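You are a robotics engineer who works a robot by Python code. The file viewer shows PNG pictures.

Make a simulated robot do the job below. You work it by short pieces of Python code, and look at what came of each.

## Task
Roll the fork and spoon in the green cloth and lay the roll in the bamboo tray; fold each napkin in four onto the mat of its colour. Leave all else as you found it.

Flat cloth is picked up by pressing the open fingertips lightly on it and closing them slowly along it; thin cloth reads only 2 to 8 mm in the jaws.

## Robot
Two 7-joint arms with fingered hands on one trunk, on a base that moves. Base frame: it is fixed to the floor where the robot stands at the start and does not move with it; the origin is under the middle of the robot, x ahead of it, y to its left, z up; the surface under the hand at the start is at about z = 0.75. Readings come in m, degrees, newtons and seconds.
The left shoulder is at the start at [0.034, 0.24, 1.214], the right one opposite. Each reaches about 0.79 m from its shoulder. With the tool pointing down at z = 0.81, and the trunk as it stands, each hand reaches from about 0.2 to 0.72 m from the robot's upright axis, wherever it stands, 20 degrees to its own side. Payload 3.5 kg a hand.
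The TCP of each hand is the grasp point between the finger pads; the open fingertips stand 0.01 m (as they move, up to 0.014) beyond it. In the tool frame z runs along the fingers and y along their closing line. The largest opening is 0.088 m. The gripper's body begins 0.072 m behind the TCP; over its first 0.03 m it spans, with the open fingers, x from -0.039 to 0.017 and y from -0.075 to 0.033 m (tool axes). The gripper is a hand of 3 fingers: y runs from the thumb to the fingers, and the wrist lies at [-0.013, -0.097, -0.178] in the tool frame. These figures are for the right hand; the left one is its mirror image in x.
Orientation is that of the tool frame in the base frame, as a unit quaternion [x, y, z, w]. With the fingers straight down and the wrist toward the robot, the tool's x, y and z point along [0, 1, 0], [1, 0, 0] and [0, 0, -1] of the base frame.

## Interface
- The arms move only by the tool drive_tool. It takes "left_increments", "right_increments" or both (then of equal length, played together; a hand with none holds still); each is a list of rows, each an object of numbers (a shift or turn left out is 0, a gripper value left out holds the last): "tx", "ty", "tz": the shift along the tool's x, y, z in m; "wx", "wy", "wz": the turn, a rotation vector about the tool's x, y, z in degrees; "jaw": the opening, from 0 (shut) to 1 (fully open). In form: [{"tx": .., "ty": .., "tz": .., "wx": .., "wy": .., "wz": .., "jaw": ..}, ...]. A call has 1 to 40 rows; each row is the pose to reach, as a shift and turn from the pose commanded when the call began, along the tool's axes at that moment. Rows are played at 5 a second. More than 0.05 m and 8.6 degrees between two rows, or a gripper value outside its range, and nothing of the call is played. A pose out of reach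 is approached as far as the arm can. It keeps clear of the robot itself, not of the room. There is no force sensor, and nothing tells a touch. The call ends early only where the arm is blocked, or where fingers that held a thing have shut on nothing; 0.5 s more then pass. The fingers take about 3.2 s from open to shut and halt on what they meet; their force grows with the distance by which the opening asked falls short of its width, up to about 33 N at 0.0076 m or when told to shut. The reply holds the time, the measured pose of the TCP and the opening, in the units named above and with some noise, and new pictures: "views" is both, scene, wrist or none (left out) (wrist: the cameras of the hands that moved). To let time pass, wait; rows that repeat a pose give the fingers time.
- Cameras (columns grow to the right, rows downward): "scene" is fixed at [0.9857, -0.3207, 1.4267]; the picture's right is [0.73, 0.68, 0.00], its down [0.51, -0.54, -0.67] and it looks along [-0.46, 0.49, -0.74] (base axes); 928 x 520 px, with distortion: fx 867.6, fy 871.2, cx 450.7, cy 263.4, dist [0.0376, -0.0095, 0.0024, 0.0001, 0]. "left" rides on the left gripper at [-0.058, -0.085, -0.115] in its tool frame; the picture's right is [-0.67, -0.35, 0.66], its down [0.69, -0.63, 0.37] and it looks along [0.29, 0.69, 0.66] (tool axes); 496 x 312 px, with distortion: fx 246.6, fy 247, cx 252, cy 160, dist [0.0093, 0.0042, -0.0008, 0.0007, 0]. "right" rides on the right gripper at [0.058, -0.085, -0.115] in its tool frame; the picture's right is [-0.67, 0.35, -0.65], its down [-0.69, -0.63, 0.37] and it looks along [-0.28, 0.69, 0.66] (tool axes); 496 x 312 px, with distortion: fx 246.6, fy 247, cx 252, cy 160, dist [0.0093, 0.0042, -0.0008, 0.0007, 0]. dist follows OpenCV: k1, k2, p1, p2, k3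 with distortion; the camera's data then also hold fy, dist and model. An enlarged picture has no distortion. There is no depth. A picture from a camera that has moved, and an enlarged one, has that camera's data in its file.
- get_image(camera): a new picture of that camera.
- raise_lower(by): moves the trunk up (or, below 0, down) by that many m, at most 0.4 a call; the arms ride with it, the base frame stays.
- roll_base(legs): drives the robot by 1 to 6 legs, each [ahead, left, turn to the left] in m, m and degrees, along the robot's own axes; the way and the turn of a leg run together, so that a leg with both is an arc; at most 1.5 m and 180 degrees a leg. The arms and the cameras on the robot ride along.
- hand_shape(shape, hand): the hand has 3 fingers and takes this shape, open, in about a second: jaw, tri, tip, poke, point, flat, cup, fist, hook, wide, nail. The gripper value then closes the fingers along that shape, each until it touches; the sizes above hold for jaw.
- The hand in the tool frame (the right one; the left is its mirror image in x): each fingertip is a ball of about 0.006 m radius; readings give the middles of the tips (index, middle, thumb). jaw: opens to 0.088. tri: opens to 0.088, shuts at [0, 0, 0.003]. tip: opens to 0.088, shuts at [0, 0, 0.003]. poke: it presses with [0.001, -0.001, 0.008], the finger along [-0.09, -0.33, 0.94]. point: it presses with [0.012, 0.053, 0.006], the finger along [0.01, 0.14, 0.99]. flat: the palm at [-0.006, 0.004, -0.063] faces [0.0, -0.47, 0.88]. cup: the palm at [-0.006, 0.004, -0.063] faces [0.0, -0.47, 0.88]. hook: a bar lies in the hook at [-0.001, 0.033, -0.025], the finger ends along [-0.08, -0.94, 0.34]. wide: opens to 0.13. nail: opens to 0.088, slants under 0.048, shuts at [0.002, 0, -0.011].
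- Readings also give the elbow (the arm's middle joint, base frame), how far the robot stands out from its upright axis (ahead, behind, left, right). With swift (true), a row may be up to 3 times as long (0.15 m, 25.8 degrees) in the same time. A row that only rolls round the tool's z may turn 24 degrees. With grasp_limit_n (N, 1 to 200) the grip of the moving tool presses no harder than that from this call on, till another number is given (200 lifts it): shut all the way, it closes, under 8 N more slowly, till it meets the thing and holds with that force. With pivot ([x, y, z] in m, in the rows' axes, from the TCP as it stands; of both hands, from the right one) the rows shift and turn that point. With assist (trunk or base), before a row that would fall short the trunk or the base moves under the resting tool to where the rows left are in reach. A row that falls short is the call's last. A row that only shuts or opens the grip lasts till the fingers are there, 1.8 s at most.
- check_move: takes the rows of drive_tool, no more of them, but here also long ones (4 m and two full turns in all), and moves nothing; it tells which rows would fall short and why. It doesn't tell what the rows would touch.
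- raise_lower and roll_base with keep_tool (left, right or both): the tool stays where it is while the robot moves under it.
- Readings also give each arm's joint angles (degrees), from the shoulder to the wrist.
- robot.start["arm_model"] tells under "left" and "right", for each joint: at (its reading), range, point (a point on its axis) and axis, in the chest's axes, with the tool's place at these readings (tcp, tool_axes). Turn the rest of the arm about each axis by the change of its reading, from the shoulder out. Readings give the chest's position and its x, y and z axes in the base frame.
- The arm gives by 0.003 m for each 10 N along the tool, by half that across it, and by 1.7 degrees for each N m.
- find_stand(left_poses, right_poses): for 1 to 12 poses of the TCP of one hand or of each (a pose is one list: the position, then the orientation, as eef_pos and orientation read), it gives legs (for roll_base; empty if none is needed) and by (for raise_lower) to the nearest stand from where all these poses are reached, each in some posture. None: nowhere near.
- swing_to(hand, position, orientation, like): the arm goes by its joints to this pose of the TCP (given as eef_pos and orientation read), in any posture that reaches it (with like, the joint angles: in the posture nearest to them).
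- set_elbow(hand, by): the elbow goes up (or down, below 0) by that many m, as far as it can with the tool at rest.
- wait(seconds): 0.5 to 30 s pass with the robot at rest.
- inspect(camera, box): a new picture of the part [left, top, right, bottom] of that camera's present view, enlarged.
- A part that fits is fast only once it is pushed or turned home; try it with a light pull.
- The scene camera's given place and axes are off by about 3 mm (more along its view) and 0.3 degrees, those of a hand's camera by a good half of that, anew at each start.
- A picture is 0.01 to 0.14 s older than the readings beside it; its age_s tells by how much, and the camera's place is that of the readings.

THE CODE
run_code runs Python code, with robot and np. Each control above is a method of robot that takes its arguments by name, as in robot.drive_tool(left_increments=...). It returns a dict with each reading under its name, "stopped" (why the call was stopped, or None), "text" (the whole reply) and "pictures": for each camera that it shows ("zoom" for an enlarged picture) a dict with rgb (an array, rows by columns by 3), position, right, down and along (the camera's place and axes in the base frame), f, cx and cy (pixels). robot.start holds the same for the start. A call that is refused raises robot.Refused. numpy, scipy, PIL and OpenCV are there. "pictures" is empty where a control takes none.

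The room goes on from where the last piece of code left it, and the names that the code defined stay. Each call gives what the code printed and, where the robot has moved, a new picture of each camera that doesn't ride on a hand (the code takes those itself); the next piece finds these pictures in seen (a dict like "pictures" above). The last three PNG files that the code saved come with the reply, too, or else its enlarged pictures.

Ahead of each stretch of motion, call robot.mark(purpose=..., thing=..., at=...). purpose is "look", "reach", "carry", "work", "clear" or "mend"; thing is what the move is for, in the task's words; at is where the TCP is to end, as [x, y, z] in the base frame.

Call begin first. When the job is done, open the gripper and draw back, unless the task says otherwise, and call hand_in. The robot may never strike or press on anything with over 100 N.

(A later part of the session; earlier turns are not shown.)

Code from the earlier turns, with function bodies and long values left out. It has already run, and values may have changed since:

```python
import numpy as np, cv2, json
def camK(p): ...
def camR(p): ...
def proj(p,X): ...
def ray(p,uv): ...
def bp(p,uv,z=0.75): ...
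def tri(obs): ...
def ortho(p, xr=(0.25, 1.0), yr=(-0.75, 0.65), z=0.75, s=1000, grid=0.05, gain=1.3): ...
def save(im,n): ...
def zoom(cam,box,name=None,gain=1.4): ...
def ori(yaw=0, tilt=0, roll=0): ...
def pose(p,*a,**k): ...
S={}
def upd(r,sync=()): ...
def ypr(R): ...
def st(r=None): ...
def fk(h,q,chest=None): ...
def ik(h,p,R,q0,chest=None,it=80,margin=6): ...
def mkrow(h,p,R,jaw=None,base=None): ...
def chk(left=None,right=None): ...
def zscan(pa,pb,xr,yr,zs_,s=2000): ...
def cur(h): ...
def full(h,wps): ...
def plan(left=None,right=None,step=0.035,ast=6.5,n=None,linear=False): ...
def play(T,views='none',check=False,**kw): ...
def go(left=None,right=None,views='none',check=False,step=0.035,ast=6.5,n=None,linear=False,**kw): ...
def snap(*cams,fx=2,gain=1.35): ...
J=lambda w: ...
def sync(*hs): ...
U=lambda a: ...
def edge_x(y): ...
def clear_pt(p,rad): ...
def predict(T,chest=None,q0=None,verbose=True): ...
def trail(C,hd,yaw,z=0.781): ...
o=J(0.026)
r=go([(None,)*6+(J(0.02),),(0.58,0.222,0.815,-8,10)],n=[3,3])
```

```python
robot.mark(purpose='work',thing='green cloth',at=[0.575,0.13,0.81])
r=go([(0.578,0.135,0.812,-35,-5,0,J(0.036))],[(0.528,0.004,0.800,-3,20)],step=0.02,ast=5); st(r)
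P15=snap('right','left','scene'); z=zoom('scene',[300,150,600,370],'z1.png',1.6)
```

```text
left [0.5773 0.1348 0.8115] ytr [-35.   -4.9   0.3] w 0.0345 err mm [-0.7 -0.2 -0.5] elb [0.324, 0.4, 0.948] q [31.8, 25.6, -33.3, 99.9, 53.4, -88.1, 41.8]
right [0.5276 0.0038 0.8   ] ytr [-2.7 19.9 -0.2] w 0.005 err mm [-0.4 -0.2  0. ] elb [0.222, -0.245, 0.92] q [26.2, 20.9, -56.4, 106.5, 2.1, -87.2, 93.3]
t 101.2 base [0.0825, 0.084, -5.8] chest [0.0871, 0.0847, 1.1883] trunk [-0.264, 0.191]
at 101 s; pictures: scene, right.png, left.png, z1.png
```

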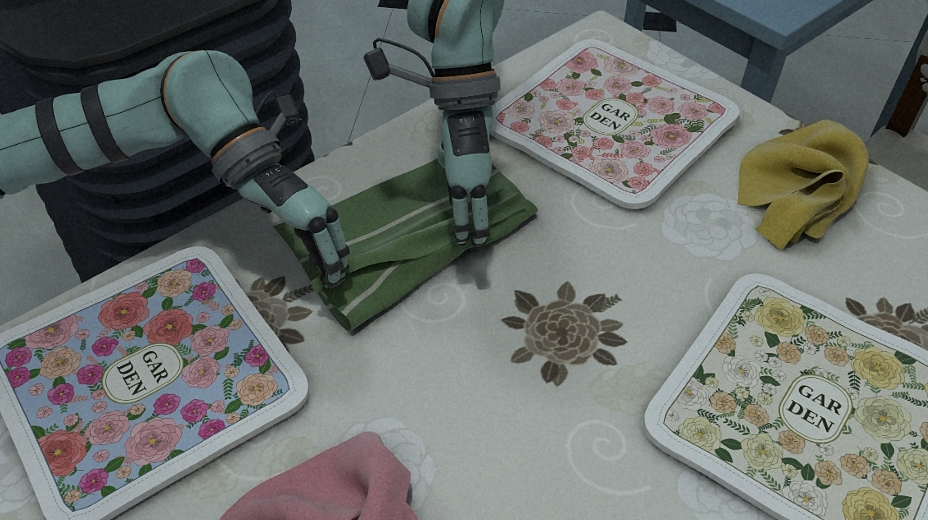

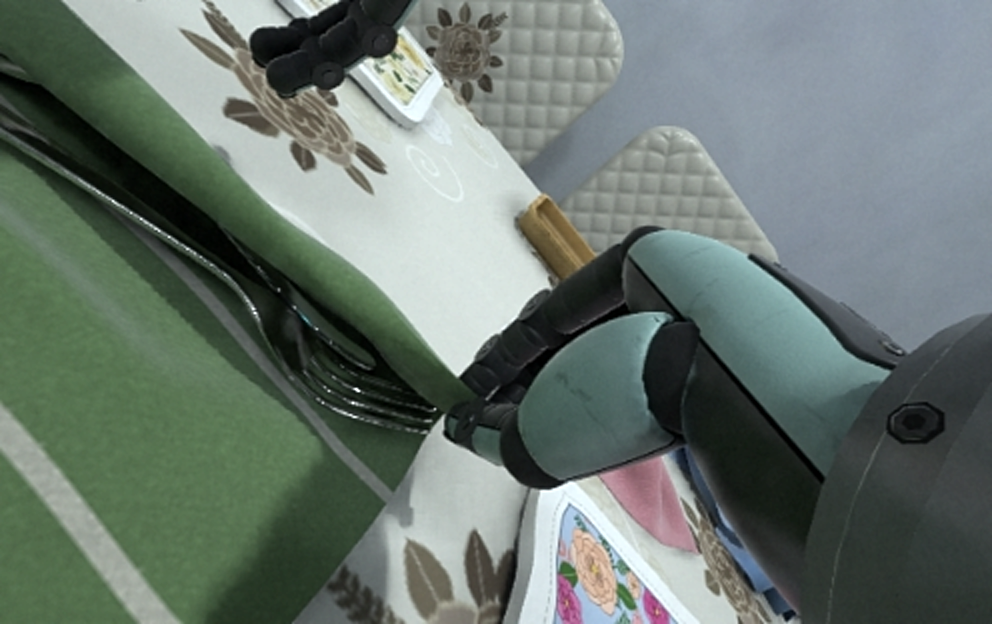

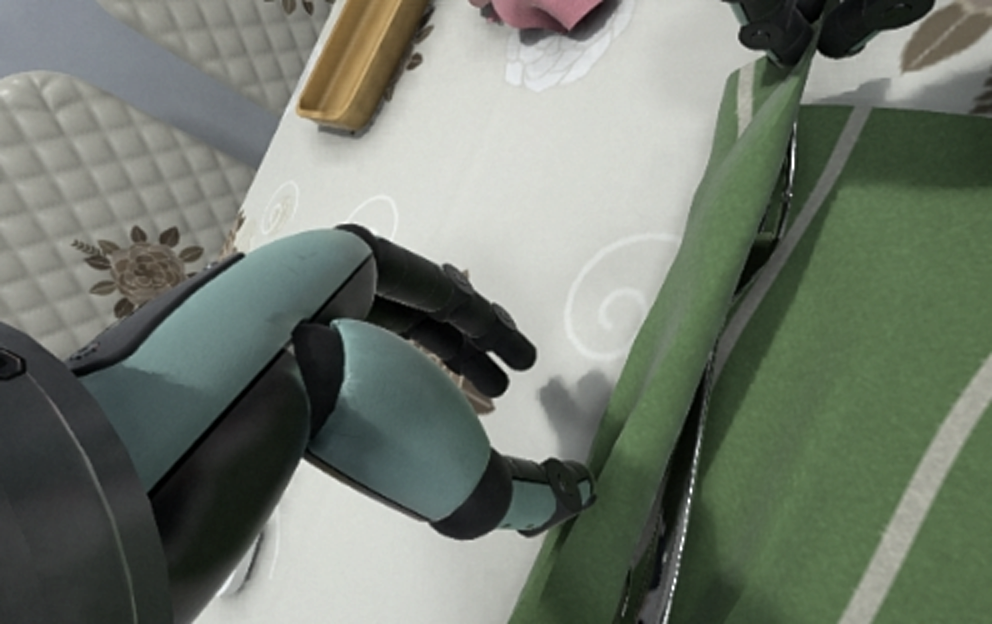

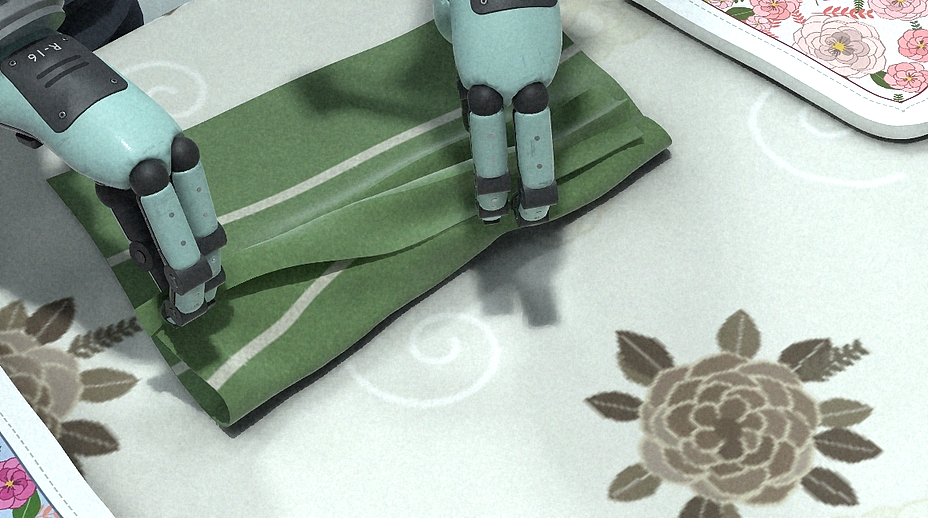

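```python
def curve3d(pa,ptsa,pb,ptsb,zr=(0.745,0.83)):
    # for each point in a, the height at which its ray meets the polyline in b
    B=np.array(ptsb,float); t=np.linspace(0,len(B)-1,400); Bd=np.c_[np.interp(t,range(len(B)),B[:,0]),np.interp(t,range(len(B)),B[:,1])]
    for uv in ptsa:
        zs_=np.arange(*zr,0.0005); X=np.array([bp(pa,uv,z) for z in zs_]); q=proj(pb,X)
        d=np.nan_to_num(np.linalg.norm(q[:,None]-Bd[None],axis=2),nan=999).min(1); i=d.argmin(); print(uv,X[i],round(d[i],1))
curve3d(z,[(228,290),(290,266),(350,258),(410,247),(470,220)],P15['left'],np.array([(770,75),(745,135),(715,185),(690,240),(660,340),(625,440),(590,480),(550,560)])/2)
zl=zoom('left',[250,0,440,312],'z2.png',1.8)
```

```text
(228, 290) [0.5376 0.0158 0.799 ] 3.4
(290, 266) [0.5444 0.0439 0.796 ] 0.5
(350, 258) [0.5536 0.0692 0.7875] 0.4
(410, 247) [0.5601 0.0983 0.776 ] 0.5
(470, 220) [0.5645 0.1314 0.7705] 0.4
at 101 s; pictures: z2.png
```

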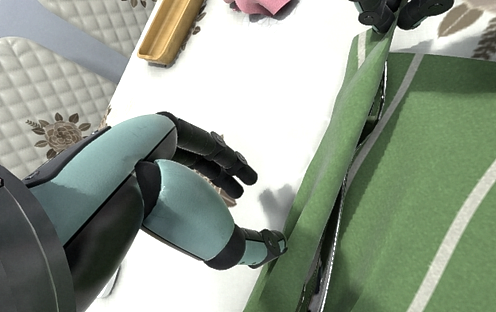

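```python
def via_fingers(F,yaw,tilt,op,roll=0):
    p=np.array(F)-ori(yaw,tilt,roll).apply([0,op/2+0.0063,0.003]); return (*p,yaw,tilt,roll,J(op))
def via_thumb(F,yaw,tilt,op,roll=0):
    p=np.array(F)-ori(yaw,tilt,roll).apply([0,-op/2-0.0063,0.002]); return (*p,yaw,tilt,roll,J(op))
Fs=[(0.580,0.064,0.795),(0.573,0.062,0.777),(0.549,0.066,0.778),(0.535,0.10,0.774),(0.529,0.15,0.772),(0.528,0.232,0.772),(0.520,0.25,0.80)]
Lw=[via_fingers(F,-62,-12,0.036) for F in Fs]
Rw=[(0.528,0.004,0.80)]*3+[(0.524,0.004,0.796),(0.519,0.004,0.783),(0.517,0.004,0.773),(0.517,0.004,0.773)]
T=plan(Lw,Rw,step=[0.02,0.008,0.008,0.012,0.012,0.012,0.015]); predict(T); rr=play(T,check=True)
if 'every row is in reach' in rr['text']:
    r=go(Lw[:3],Rw[:3],step=[0.02,0.008,0.008]); st(r)
P15=snap('right','left','scene'); z=zoom('scene',[300,150,600,370],'z1.png',1.6)
```

```text
left min clear 0.140 row 14 elb [0.342 0.385 0.954] ikerr 0.0003 elbow angle 85..110 qend [ 21.  49. -29. 110.  82. -84.   8.] elb end [0.279 0.518 0.995]
right min clear 0.102 row 28 elb [ 0.215 -0.245  0.916] ikerr 0.0000 elbow angle 103..106 qend [ 25.  21. -59. 103.  -3. -84.  96.] elb end [ 0.215 -0.245  0.916]
every row is in reach | rows 32
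left [0.538  0.0864 0.7853] ytr [-62.1 -11.7   0.2] w 0.0347 err mm [-0.1 -0.  -0.7] elb [0.348, 0.374, 0.958] q [37.8, 22.6, -41.9, 92.2, 66.3, -88.1, 20.4]
right [0.5273 0.0038 0.8   ] ytr [-2.7 19.9 -0.2] w 0.005 err mm [-0.7 -0.2  0. ] elb [0.222, -0.245, 0.92] q [26.2, 20.9, -56.5, 106.5, 2.0, -87.2, 93.3]
t 104.1 base [0.0825, 0.084, -5.8] chest [0.0868, 0.0848, 1.1883] trunk [-0.264, 0.191]
at 104 s; pictures: scene, right.png, left.png, z1.png
```

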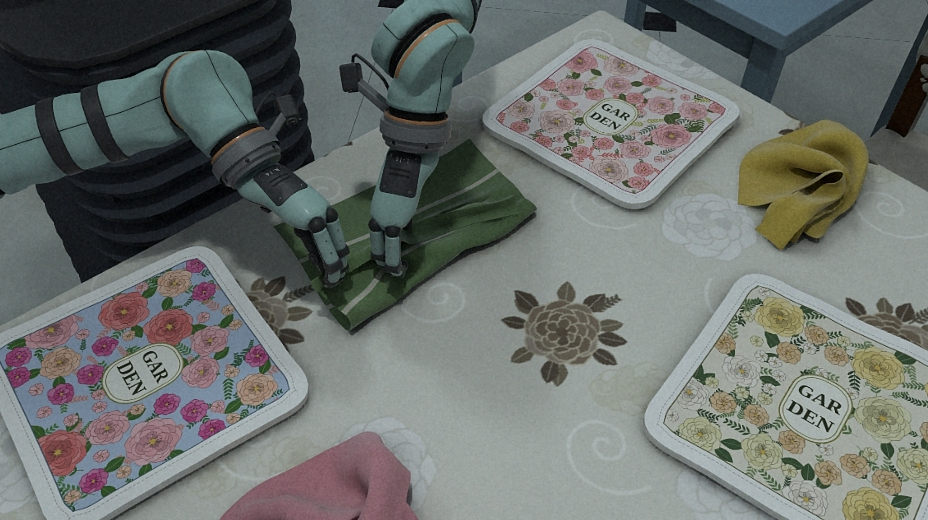

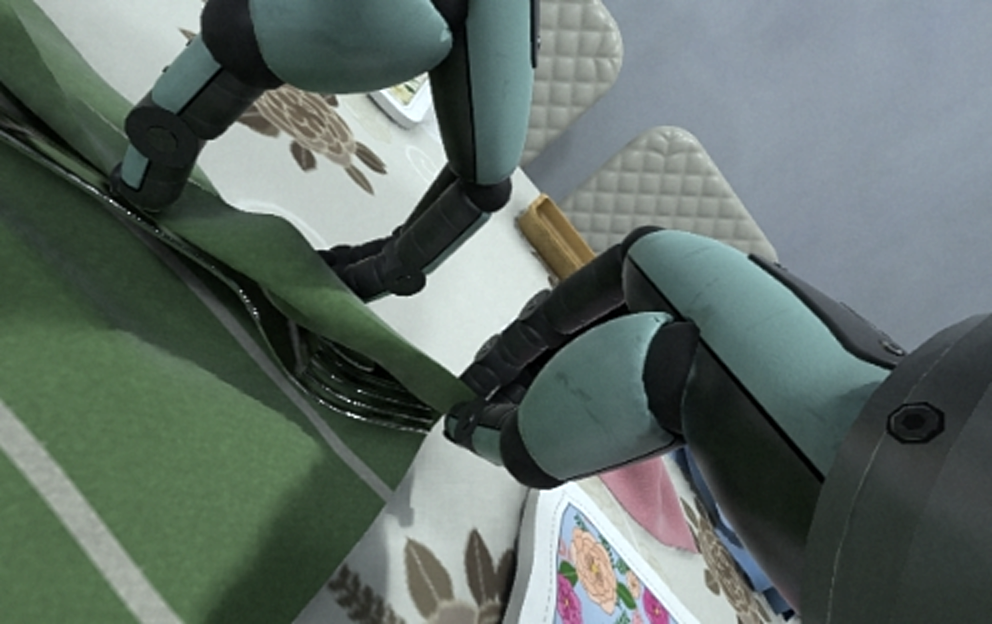

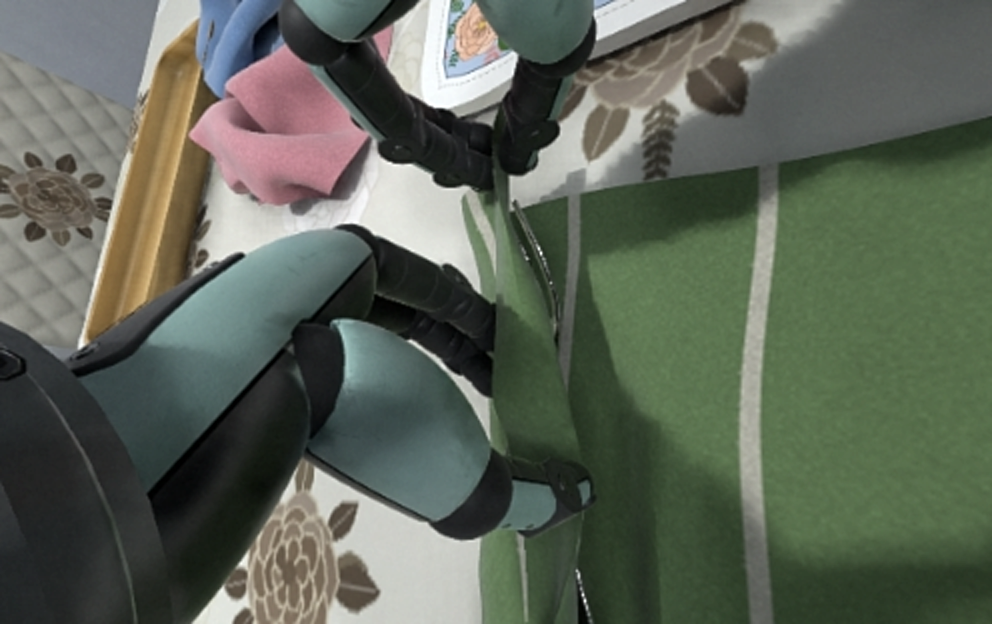

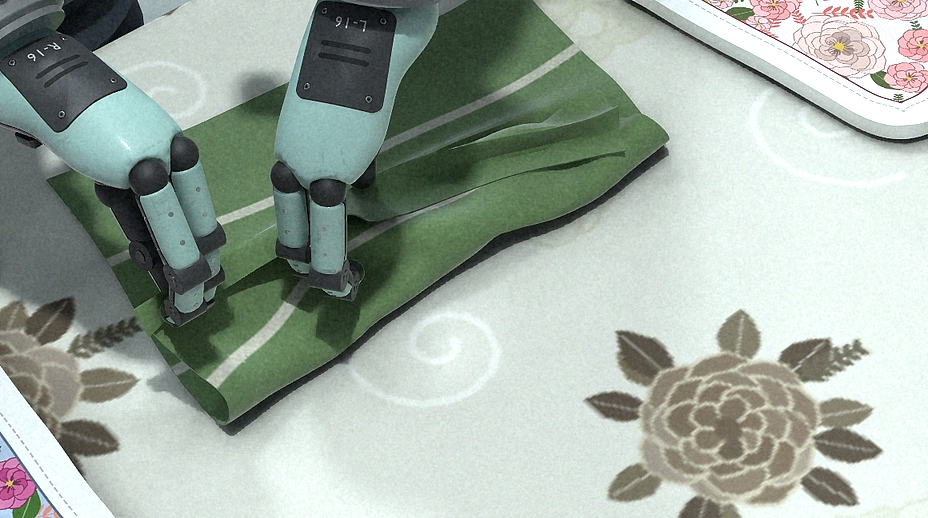

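```python
robot.mark(purpose='work',thing='green cloth',at=[0.51,0.27,0.81])
r=go(Lw[3:],Rw[3:],step=[0.012,0.012,0.012,0.015]); st(r)
P16=snap('right','left','scene'); z=zoom('scene',[280,130,580,350],'z1.png',1.6)
```

```text
left [0.509  0.2708 0.8073] ytr [-62.1 -11.7   0.1] w 0.0347 err mm [-0.1  0.4 -0.7] elb [0.278, 0.522, 0.998] q [21.5, 50.3, -29.4, 110.8, 82.0, -83.3, 7.8]
right [0.517 0.004 0.773] ytr [-2.8 19.9 -0.3] w 0.005 err mm [0. 0. 0.] elb [0.211, -0.245, 0.915] q [24.3, 21.0, -58.5, 103.7, -2.5, -83.6, 95.3]
t 108.4 base [0.0825, 0.084, -5.8] chest [0.0868, 0.0856, 1.1877] trunk [-0.264, 0.191]
at 108 s; pictures: scene, right.png, left.png, z1.png
```

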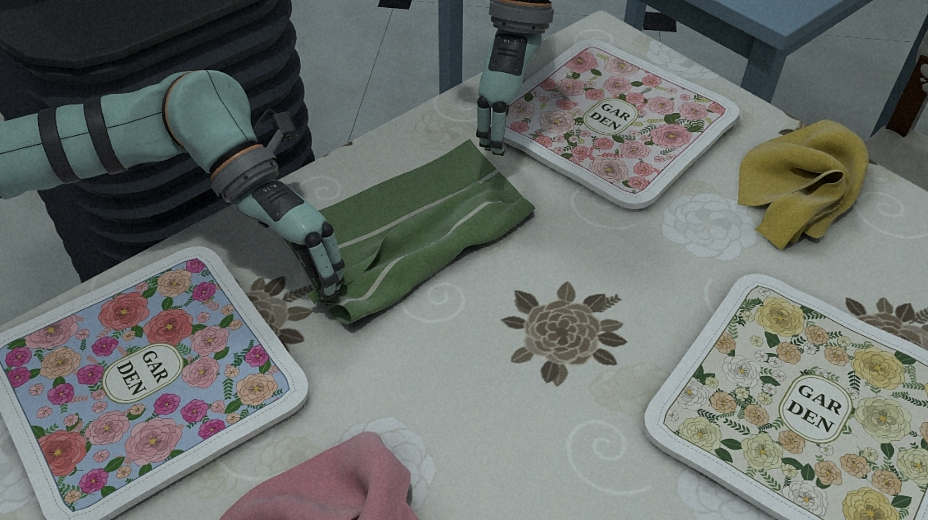

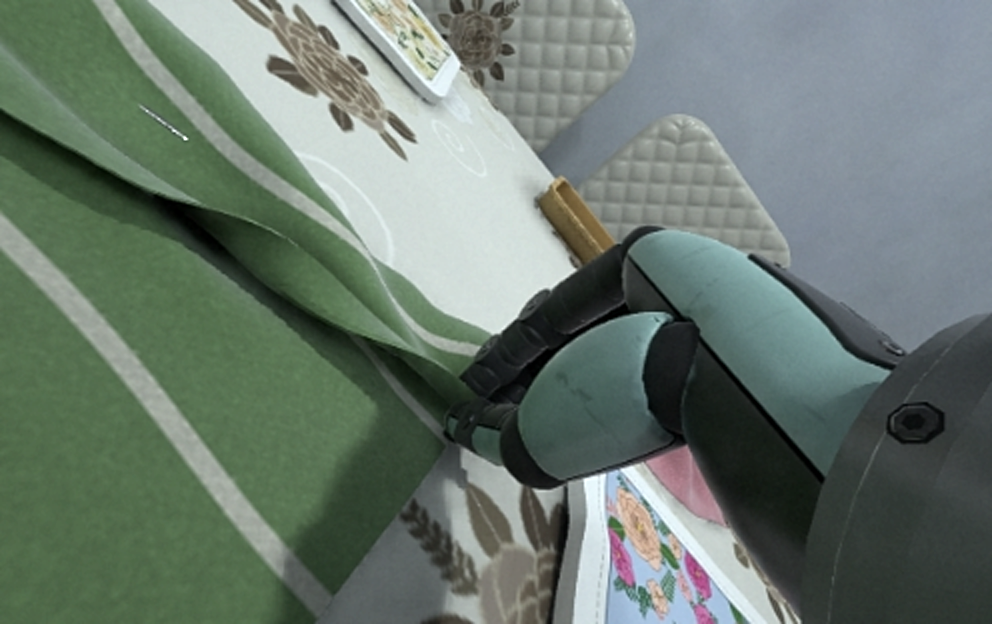

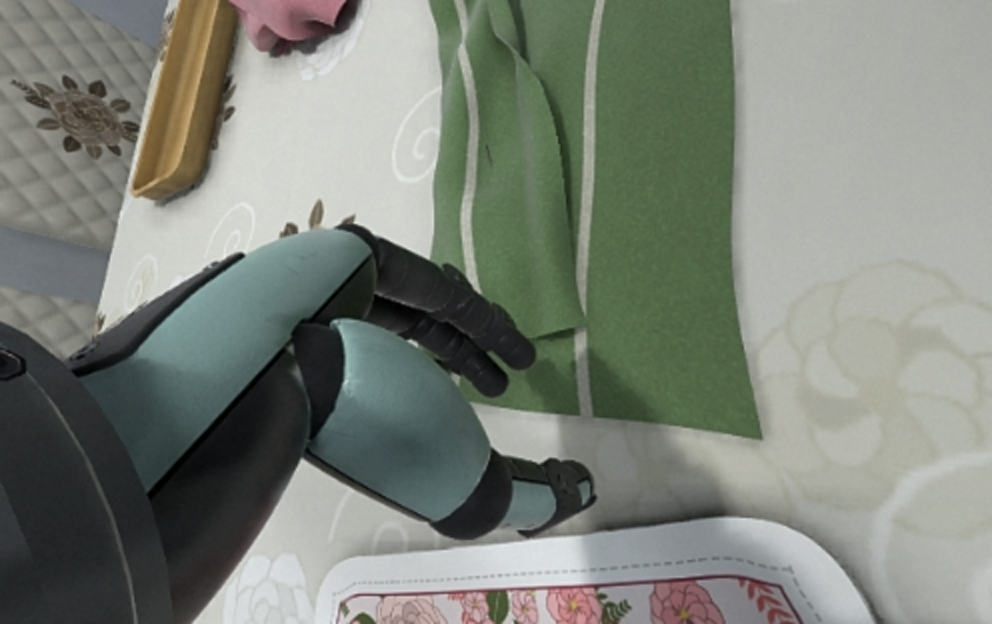

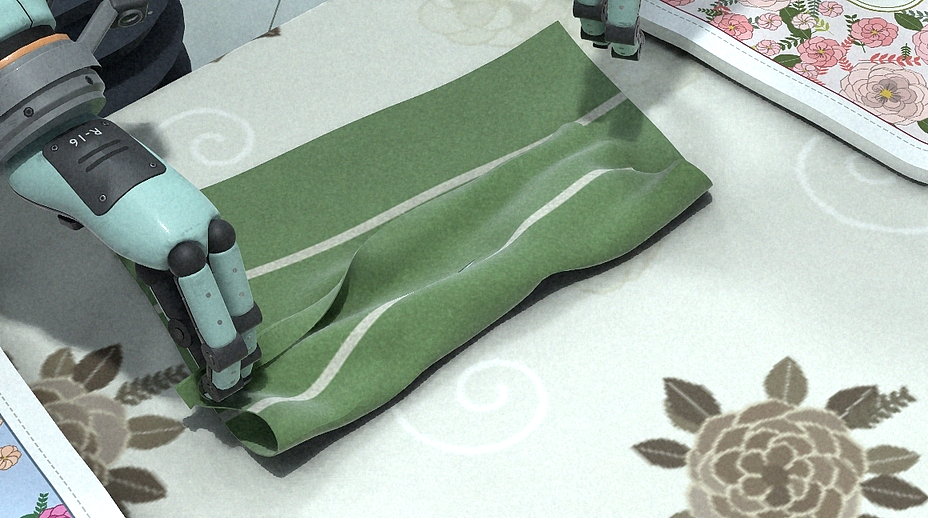

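```python
robot.mark(purpose='reach',thing='green cloth',at=[0.42,0.04,0.76])
o=J(0.02)
r=go(right=[(0.515,0.004,0.769,-3,20,0,o)],n=[4])
Lw=[(0.495,0.265,0.805,-45,-8,0,o),(0.45,0.25,0.79,-10,0.5)]
Rw=[(0.50,0.006,0.792,-3,15),(0.42,0.04,0.79,-6,0.5)]
T=plan(Lw,Rw,step=[0.012,0.025]); predict(T); rr=play(T,check=True)
if 'every row is in reach' in rr['text']: r=play(T); st(r)
P17=snap('right','left','scene'); z=zoom('scene',[260,110,580,350],'z1.png',1.6)
save(np.hstack([ortho(P17[c],(0.36,0.64),(-0.05,0.31),0.751,1700,0.02) for c in('scene','left','right')]),'o.png')
```

```text
left min clear 0.159 row 8 elb [0.145 0.47  0.923] ikerr 0.0000 elbow angle 113..129 qend [ -4.  32. -26. 129.  29. -87.  60.] elb end [0.145 0.47  0.923]
right min clear 0.112 row 0 elb [ 0.213 -0.246  0.916] ikerr 0.0003 elbow angle 105..115 qend [  14.   10.  -53.  115.   16. -111.   92.] elb end [ 0.161 -0.188  0.89 ]
every row is in reach | rows 9
left [0.4503 0.2511 0.7888] ytr [-10.    0.7  -0.2] w 0.0198 err mm [ 0.3  1.1 -1.2] elb [0.139, 0.466, 0.92] q [-4.5, 30.8, -24.7, 129.4, 28.4, -86.3, 58.8]
right [0.42   0.0397 0.7895] ytr [-5.9  0.5 -0.1] w 0.02 err mm [ 0.  -0.3 -0.5] elb [0.159, -0.188, 0.889] q [13.6, 9.5, -53.3, 115.2, 16.3, -111.4, 91.1]
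t 112.0 base [0.0825, 0.084, -5.8] chest [0.0858, 0.0856, 1.1879] trunk [-0.264, 0.191]
at 112 s; pictures: scene, left.png, z1.png, o.png
```

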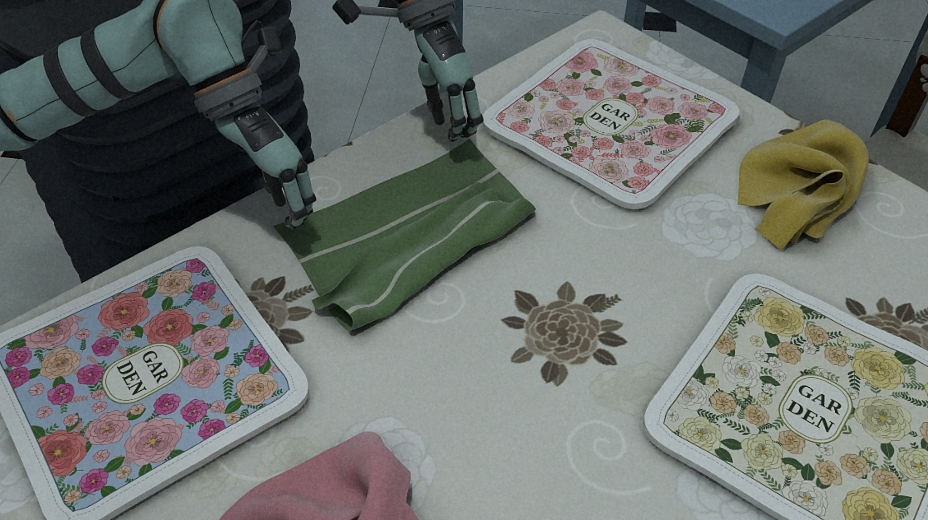

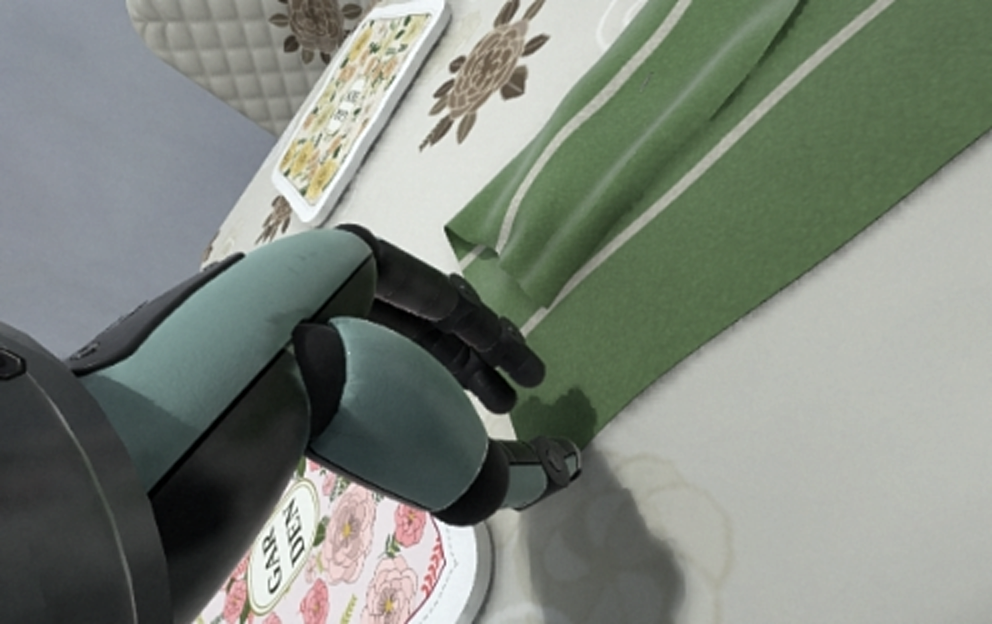

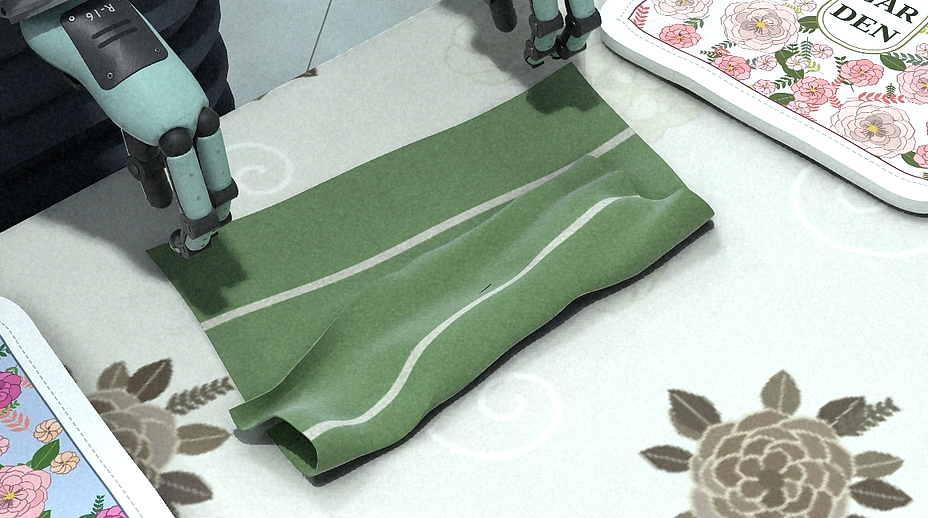

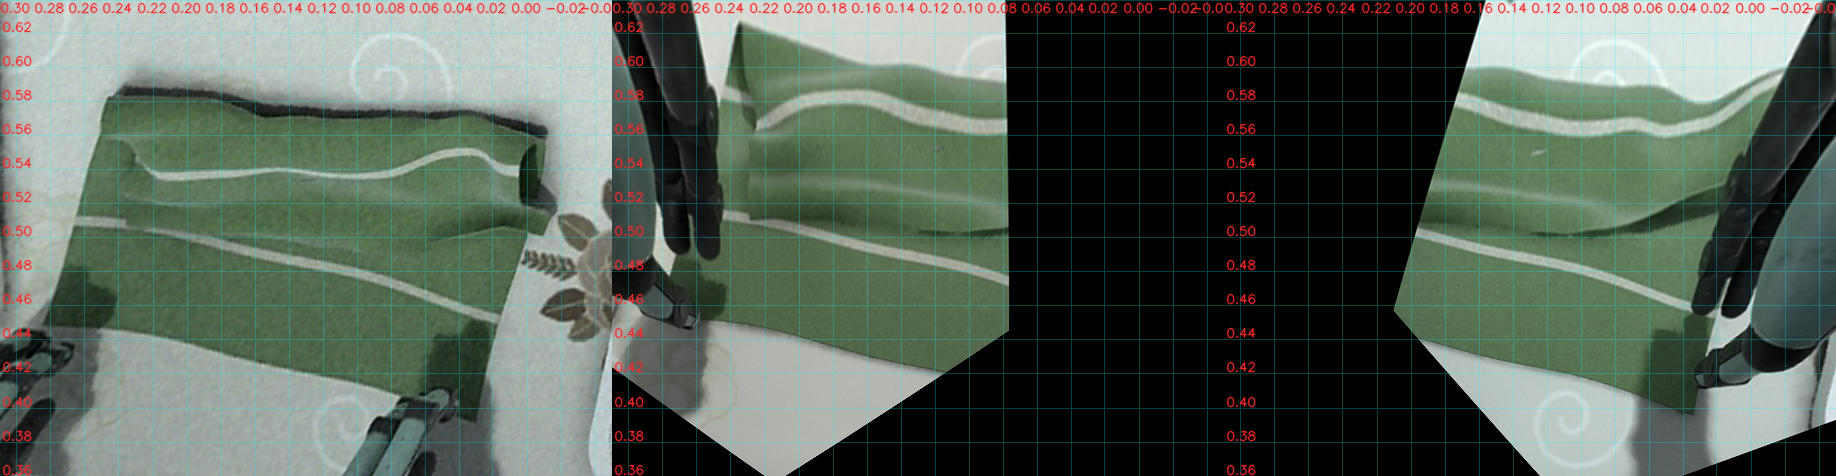

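```python
o=J(0.024)
Lw=[(0.456,0.256,0.775,-12,0.5,0,o),(0.456,0.256,0.7578)]
Rw=[(0.4095,0.051,0.775,-12,0.5,0,o),(0.4095,0.051,0.7578)]
robot.mark(purpose='reach',thing='green cloth',at=[0.456,0.256,0.758])
r=go(Lw,Rw,step=0.008); st(r)
robot.mark(purpose='work',thing='green cloth',at=[0.456,0.256,0.758])
r=go([(None,)*6+(0,)],[(None,)*6+(0,)],n=[9],linear=True); st(r); print(S['left_fingertips'],S['right_fingertips'])
P18=snap('right','left','scene'); z=zoom('scene',[240,90,560,330],'z1.png',1.6)
```

```text
left [0.4563 0.2567 0.7595] ytr [-11.9   1.1   0.3] w 0.025 err mm [0.3 0.7 1.7] elb [0.141, 0.473, 0.925] q [-4.4, 32.5, -26.1, 123.3, 25.2, -76.8, 55.2]
right [0.4091 0.0508 0.7602] ytr [-11.7   0.3  -0.1] w 0.0251 err mm [-0.4 -0.2  2.4] elb [0.149, -0.174, 0.887] q [12.0, 7.1, -56.1, 108.8, 10.3, -109.6, 98.2]
t 113.7 base [0.0825, 0.084, -5.8] chest [0.084, 0.0856, 1.1885] trunk [-0.264, 0.191]
left [0.456  0.2559 0.7592] ytr [-11.9   1.    0.2] w 0.0 err mm [ 0.  -0.1  1.4] elb [0.141, 0.472, 0.924] q [-4.4, 32.4, -26.2, 123.4, 25.2, -77.0, 55.2]
right [0.409  0.0516 0.76  ] ytr [-11.7   0.6  -0. ] w 0.0 err mm [-0.5  0.6  2.2] elb [0.149, -0.174, 0.887] q [11.9, 7.1, -56.3, 108.8, 9.9, -109.4, 98.3]
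t 118.0 base [0.0824, 0.084, -5.8] chest [0.0844, 0.0856, 1.1882] trunk [-0.264, 0.191]
[[-0.0058, -0.0001, 0.0037], [0.0092, 0.0002, 0.0019], [0.0019, 0.0018, 0.0016]] [[0.005, 0.0009, 0.0026], [-0.0085, 0.0002, 0.0031], [-0.0009, 0.0012, 0.0023]]
at 118 s; pictures: scene, right.png, left.png, z1.png
```

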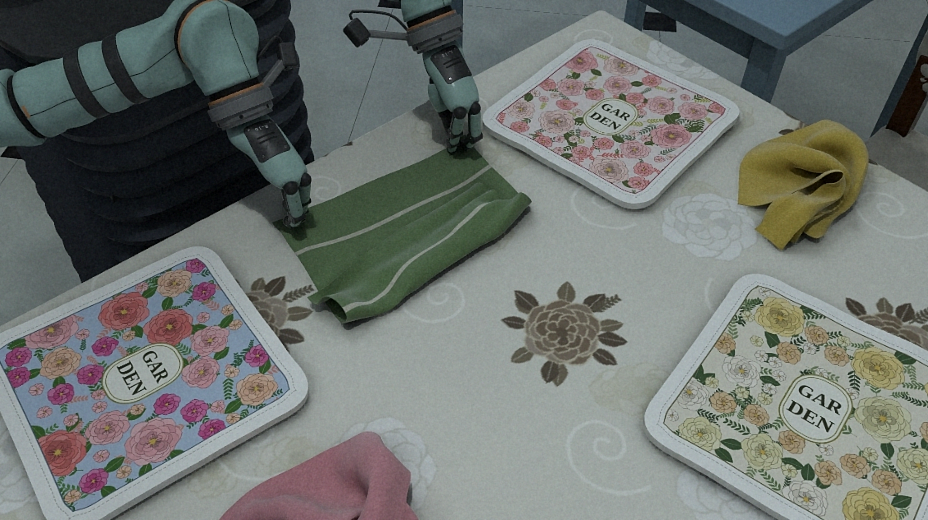

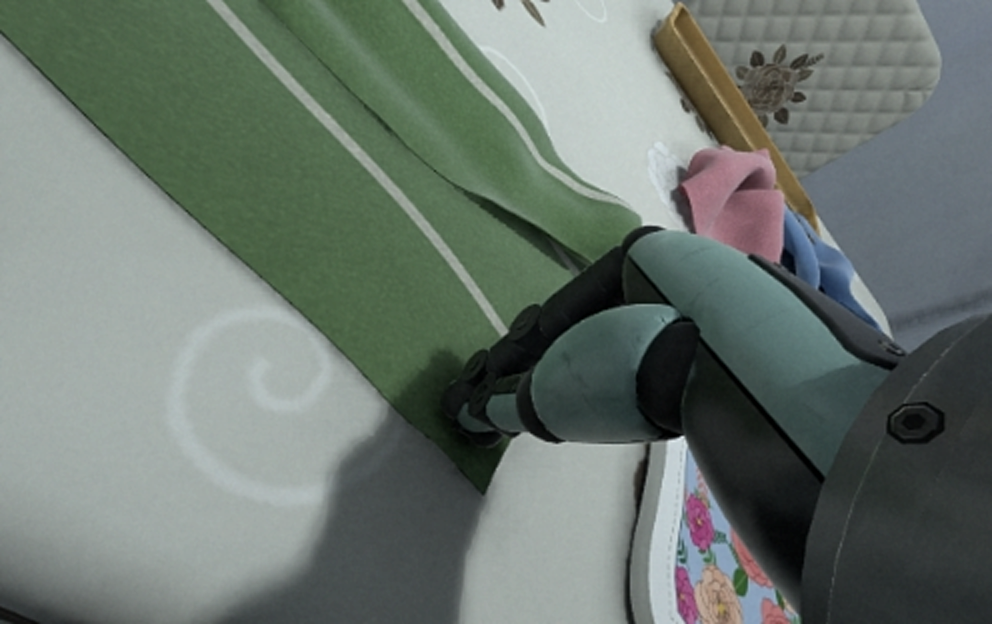

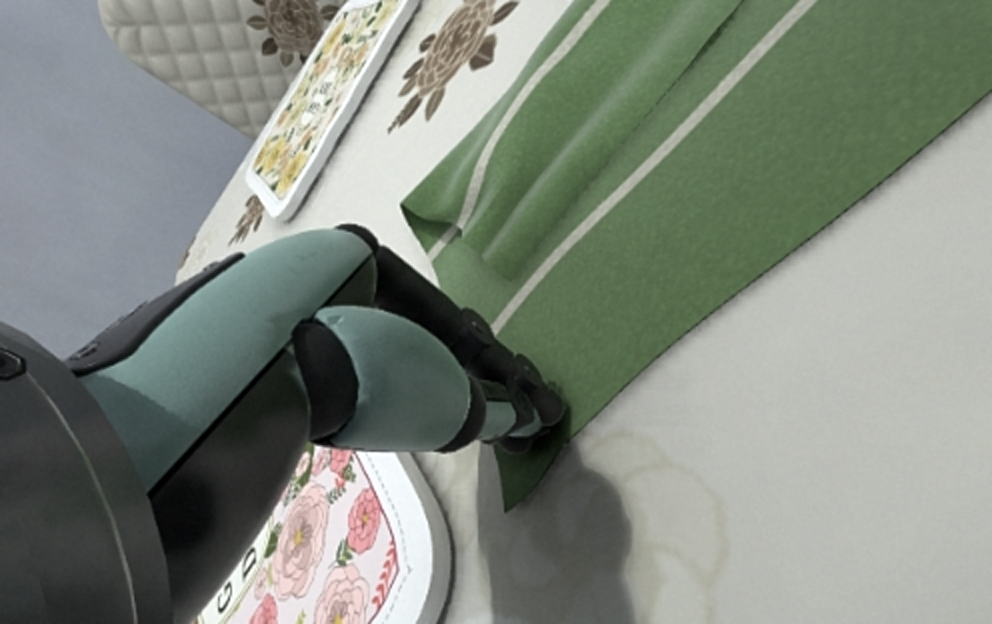

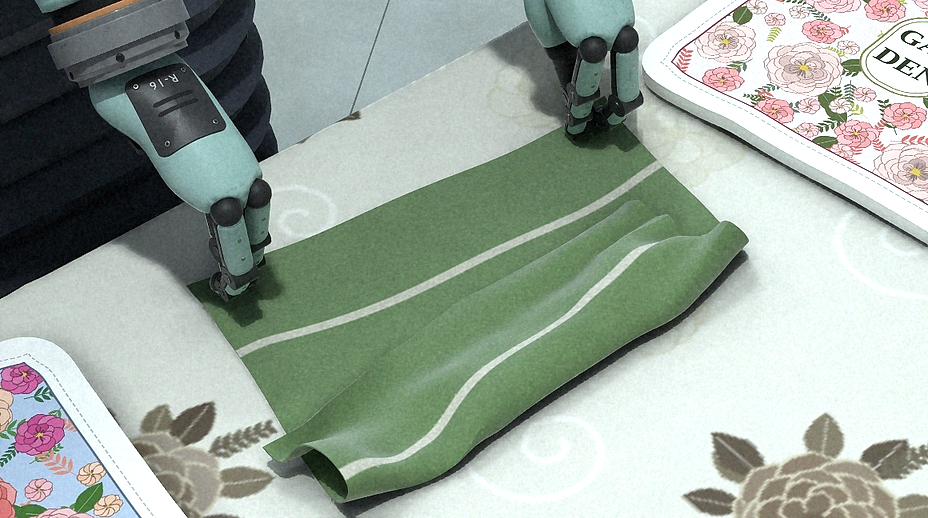

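```python
robot.mark(purpose='mend',thing='green cloth',at=[0.452,0.232,0.758])
r=go([(0.453,0.2315,0.7575)],[(0.415,0.072,0.7578)],step=0.004); st(r)
P18=snap('right','left','scene'); z=zoom('scene',[240,90,560,330],'z1.png',1.6)
```

```text
left [0.4534 0.2325 0.7592] ytr [-11.9   1.    0.4] w 0.0 err mm [0.4 1.  1.7] elb [0.142, 0.453, 0.914] q [-3.4, 28.4, -28.4, 123.0, 22.6, -80.1, 56.3]
right [0.4146 0.0711 0.7599] ytr [-11.8   0.7  -0.3] w 0.0 err mm [-0.4 -0.9  2.1] elb [0.156, -0.155, 0.888] q [13.1, 3.4, -56.7, 104.9, 8.6, -109.6, 98.7]
t 119.9 base [0.0825, 0.084, -5.8] chest [0.0842, 0.0854, 1.1883] trunk [-0.264, 0.191]
at 120 s; pictures: scene, right.png, left.png, z1.png
```

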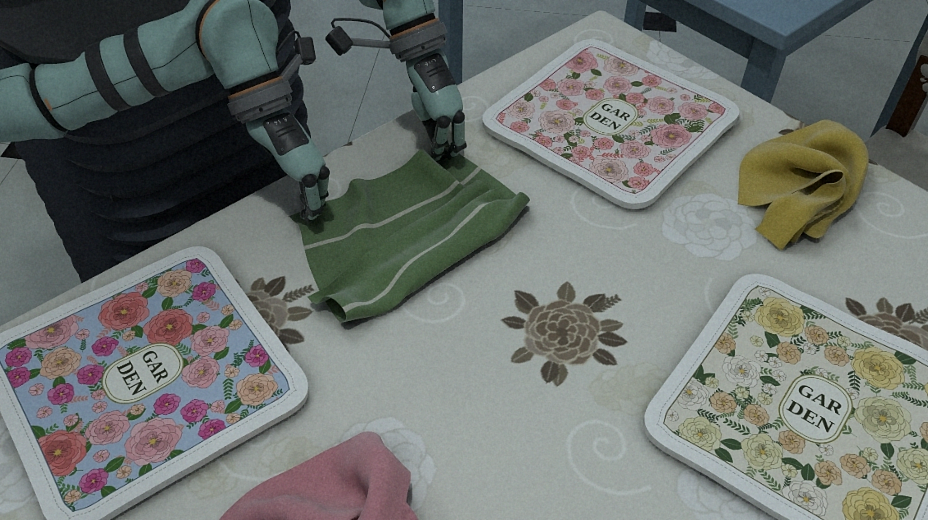

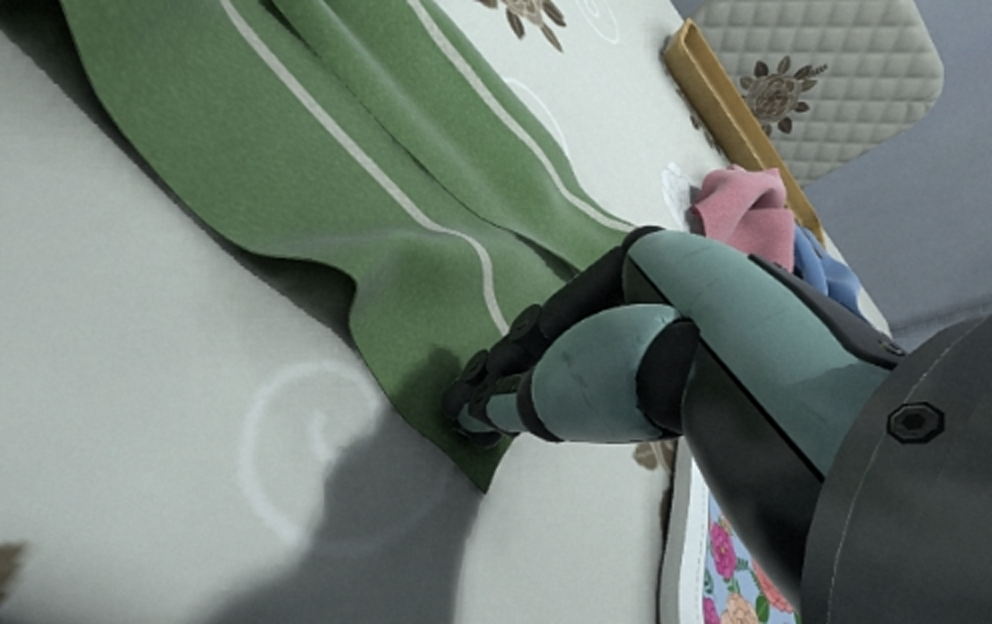

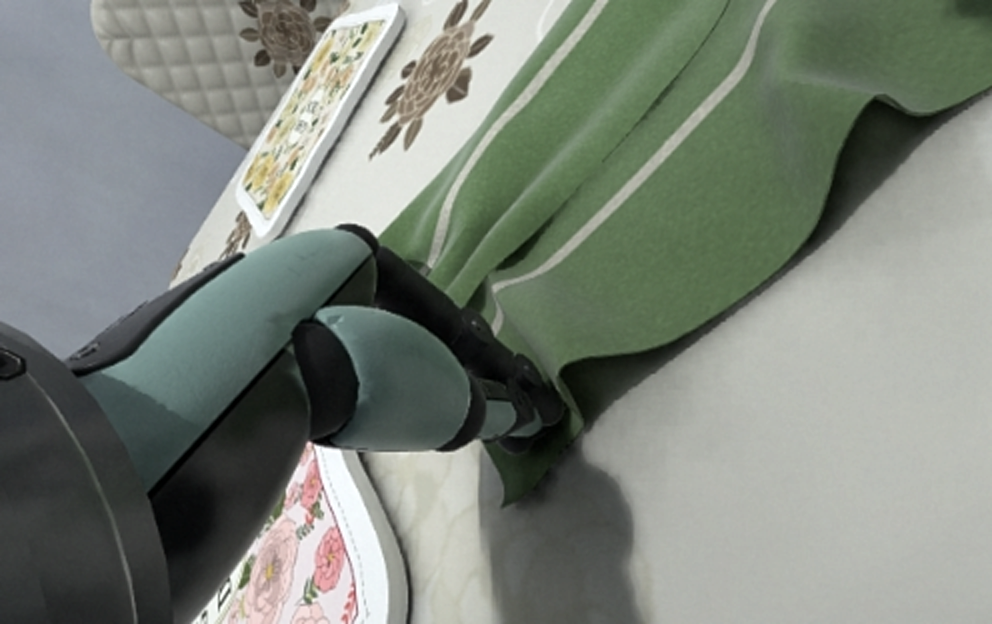

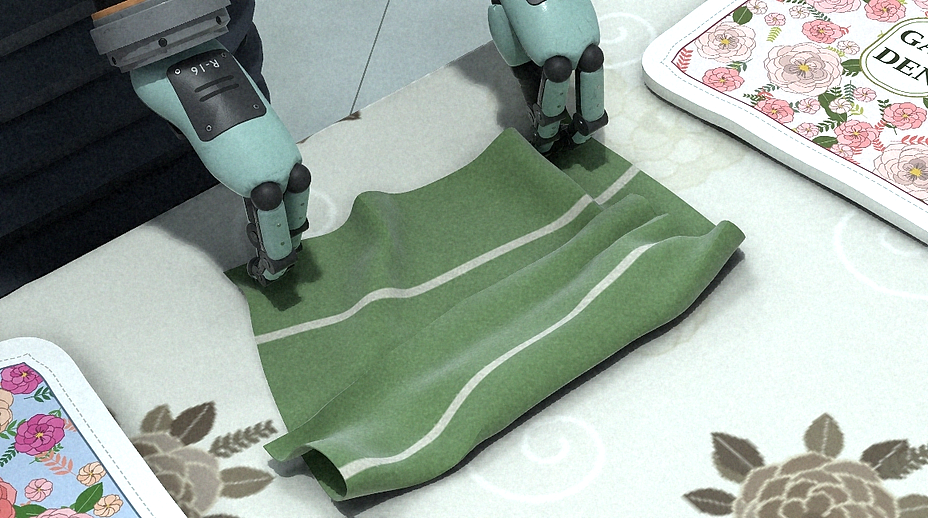

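```python
print('left arch',tri([(P18['left'],(282,184)),(z,(510,128))]))
print('right arch',tri([(P18['right'],(175,137.5)),(P18['left'],(438,48)),(z,(364,192))]))
print('feet',bp(P18['left'],[(291,216),(345,168),(400,125),(460,58)],0.751),bp(P18['right'],[(177,170),(125,126)],0.751))
```

```text
left arch (array([0.4398, 0.2124, 0.7739]), [0.06025206239766698, 0.05940314755011662])
right arch (array([0.4191, 0.1271, 0.7726]), [1.4186993193873219, 1.2890191042389234, 0.6870726585536334])
feet [[0.439  0.2267 0.751 ]
 [0.431  0.1863 0.751 ]
 [0.4222 0.1542 0.751 ]
 [0.4204 0.1158 0.751 ]] [[0.4177 0.1139 0.751 ]
 [0.4237 0.1487 0.751 ]]
at 120 s; pictures: none, as the robot has not moved
```

```python
nrm=U(-12)
AL=np.array([0.4398,0.2085]); AR=np.array([0.4191,0.129])
def th(A,d,z,yaw,tilt,op): return via_thumb((*(A+d*nrm),z),yaw,tilt,op)
yl,yr=-36,10
Lw=[(0.452,0.2335,0.785,-16,4,0,J(0.015)),th(AL,-0.014,0.782,yl,15,0.046),th(AL,-0.013,0.7585,yl,15,0.046),th(AL,0.012,0.7585,yl,15,0.046)]
Rw=[(0.415,0.075,0.785,-8,4,0,J(0.015)),th(AR,-0.014,0.782,yr,15,0.046),th(AR,-0.013,0.7585,yr,15,0.046),th(AR,0.012,0.7585,yr,15,0.046)]
T=plan(Lw,Rw,step=[0.012,0.02,0.008,0.007],n=[3,6,0,0]); predict(T); rr=play(T,check=True)
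def cam_pos(h,w): return np.array(w[:3])+ori(*w[3:6]).apply([0.058 if h=='right' else -0.058,-0.085,-0.115])
print(min(np.linalg.norm(cam_pos('left',a)-cam_pos('right',b)) for a,b in zip(T['left'],T['right'])))
print(np.array(Lw[-1]),np.array(Rw[-1]))
```

```text
left min clear 0.110 row 14 elb [0.171 0.499 0.943] ikerr 0.0003 elbow angle 118..128 qend [  3.  40. -36. 118.  22. -47.  37.] elb end [0.18  0.497 0.942]
right min clear 0.111 row 15 elb [ 0.233 -0.178  0.912] ikerr 0.0003 elbow angle 98..109 qend [ 29.   9. -70.  98.   3. -88.  94.] elb end [ 0.233 -0.178  0.912]
every row is in reach | rows 16
0.040993277214421475
[  0.474    0.1897   0.768  -36.      15.       0.       0.5227] [ 0.4582  0.1313  0.768  10.     15.      0.      0.5227]
at 120 s; pictures: scene
```

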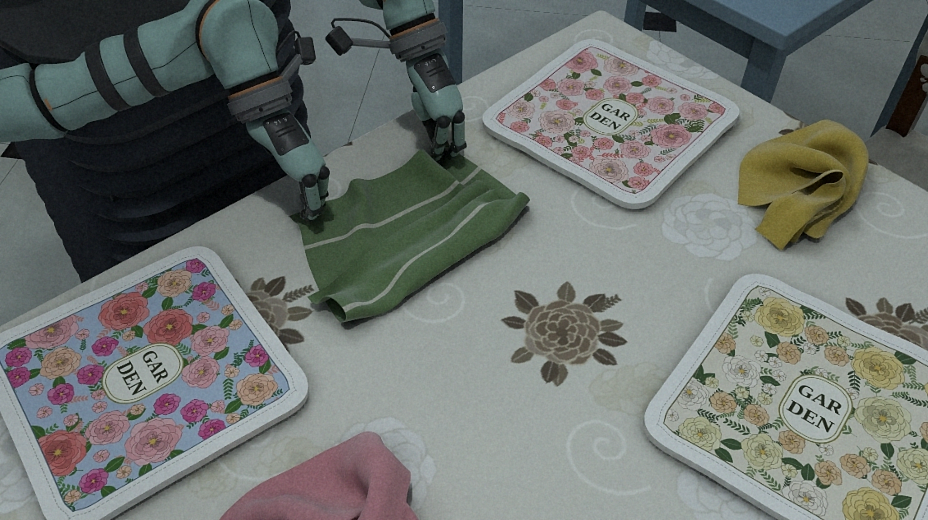

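```python
def th(A,d,z,yaw,tilt,op,roll): return via_thumb((*(A+d*nrm),z),yaw,tilt,op,roll)
yl,yr=-22,-2
Lw=[(0.452,0.2335,0.785,-14,4,-4,J(0.015)),th(AL,-0.014,0.784,yl,17,0.046,-22),th(AL,-0.013,0.7582,yl,17,0.046,-22),th(AL,0.012,0.7582,yl,17,0.046,-22)]
Rw=[(0.415,0.075,0.785,-10,4,4,J(0.015)),th(AR,-0.014,0.784,yr,17,0.046,22),th(AR,-0.013,0.7582,yr,17,0.046,22),th(AR,0.012,0.7582,yr,17,0.046,22)]
T=plan(Lw,Rw,step=[0.012,0.02,0.008,0.007],n=[3,6,0,0]); predict(T); rr=play(T,check=True)
print(min(np.linalg.norm(cam_pos('left',a)-cam_pos('right',b)) for a,b in zip(T['left'],T['right'])))
robot.mark(purpose='reach',thing='green cloth',at=[float(v) for v in Lw[-1][:3]])
if 'every row is in reach' in rr['text']:
    r=go(Lw[:3],Rw[:3],step=[0.012,0.02,0.008],n=[3,6,0]); st(r)
P19=snap('right','left','scene'); z=zoom('scene',[240,90,560,330],'z1.png',1.6)
```

```text
left min clear 0.090 row 15 elb [0.138 0.493 0.937] ikerr 0.0003 elbow angle 114..127 qend [ -4.  37. -28. 114.  29. -35.  43.] elb end [0.146 0.491 0.936]
right min clear 0.092 row 16 elb [ 0.196 -0.201  0.901] ikerr 0.0002 elbow angle 101..111 qend [ 22.  13. -67. 101.  -9. -75. 113.] elb end [ 0.196 -0.201  0.901]
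every row is in reach | rows 17
0.0544209872995333
left [0.4536 0.2052 0.7685] ytr [-22.2  17.  -21.8] w 0.0442 err mm [-0.4  0.6  0.6] elb [0.122, 0.496, 0.941] q [-8.6, 37.4, -27.5, 118.3, 27.0, -34.2, 42.8]
right [0.4331 0.1271 0.7689] ytr [-2.  17.1 21.8] w 0.0441 err mm [-0.6  0.3  1. ] elb [0.179, -0.199, 0.895] q [18.7, 12.5, -68.8, 103.5, -11.7, -78.3, 113.7]
t 123.0 base [0.0825, 0.084, -5.8] chest [0.0846, 0.0857, 1.1884] trunk [-0.264, 0.191]
at 123 s; pictures: scene, right.png, left.png, z1.png
```

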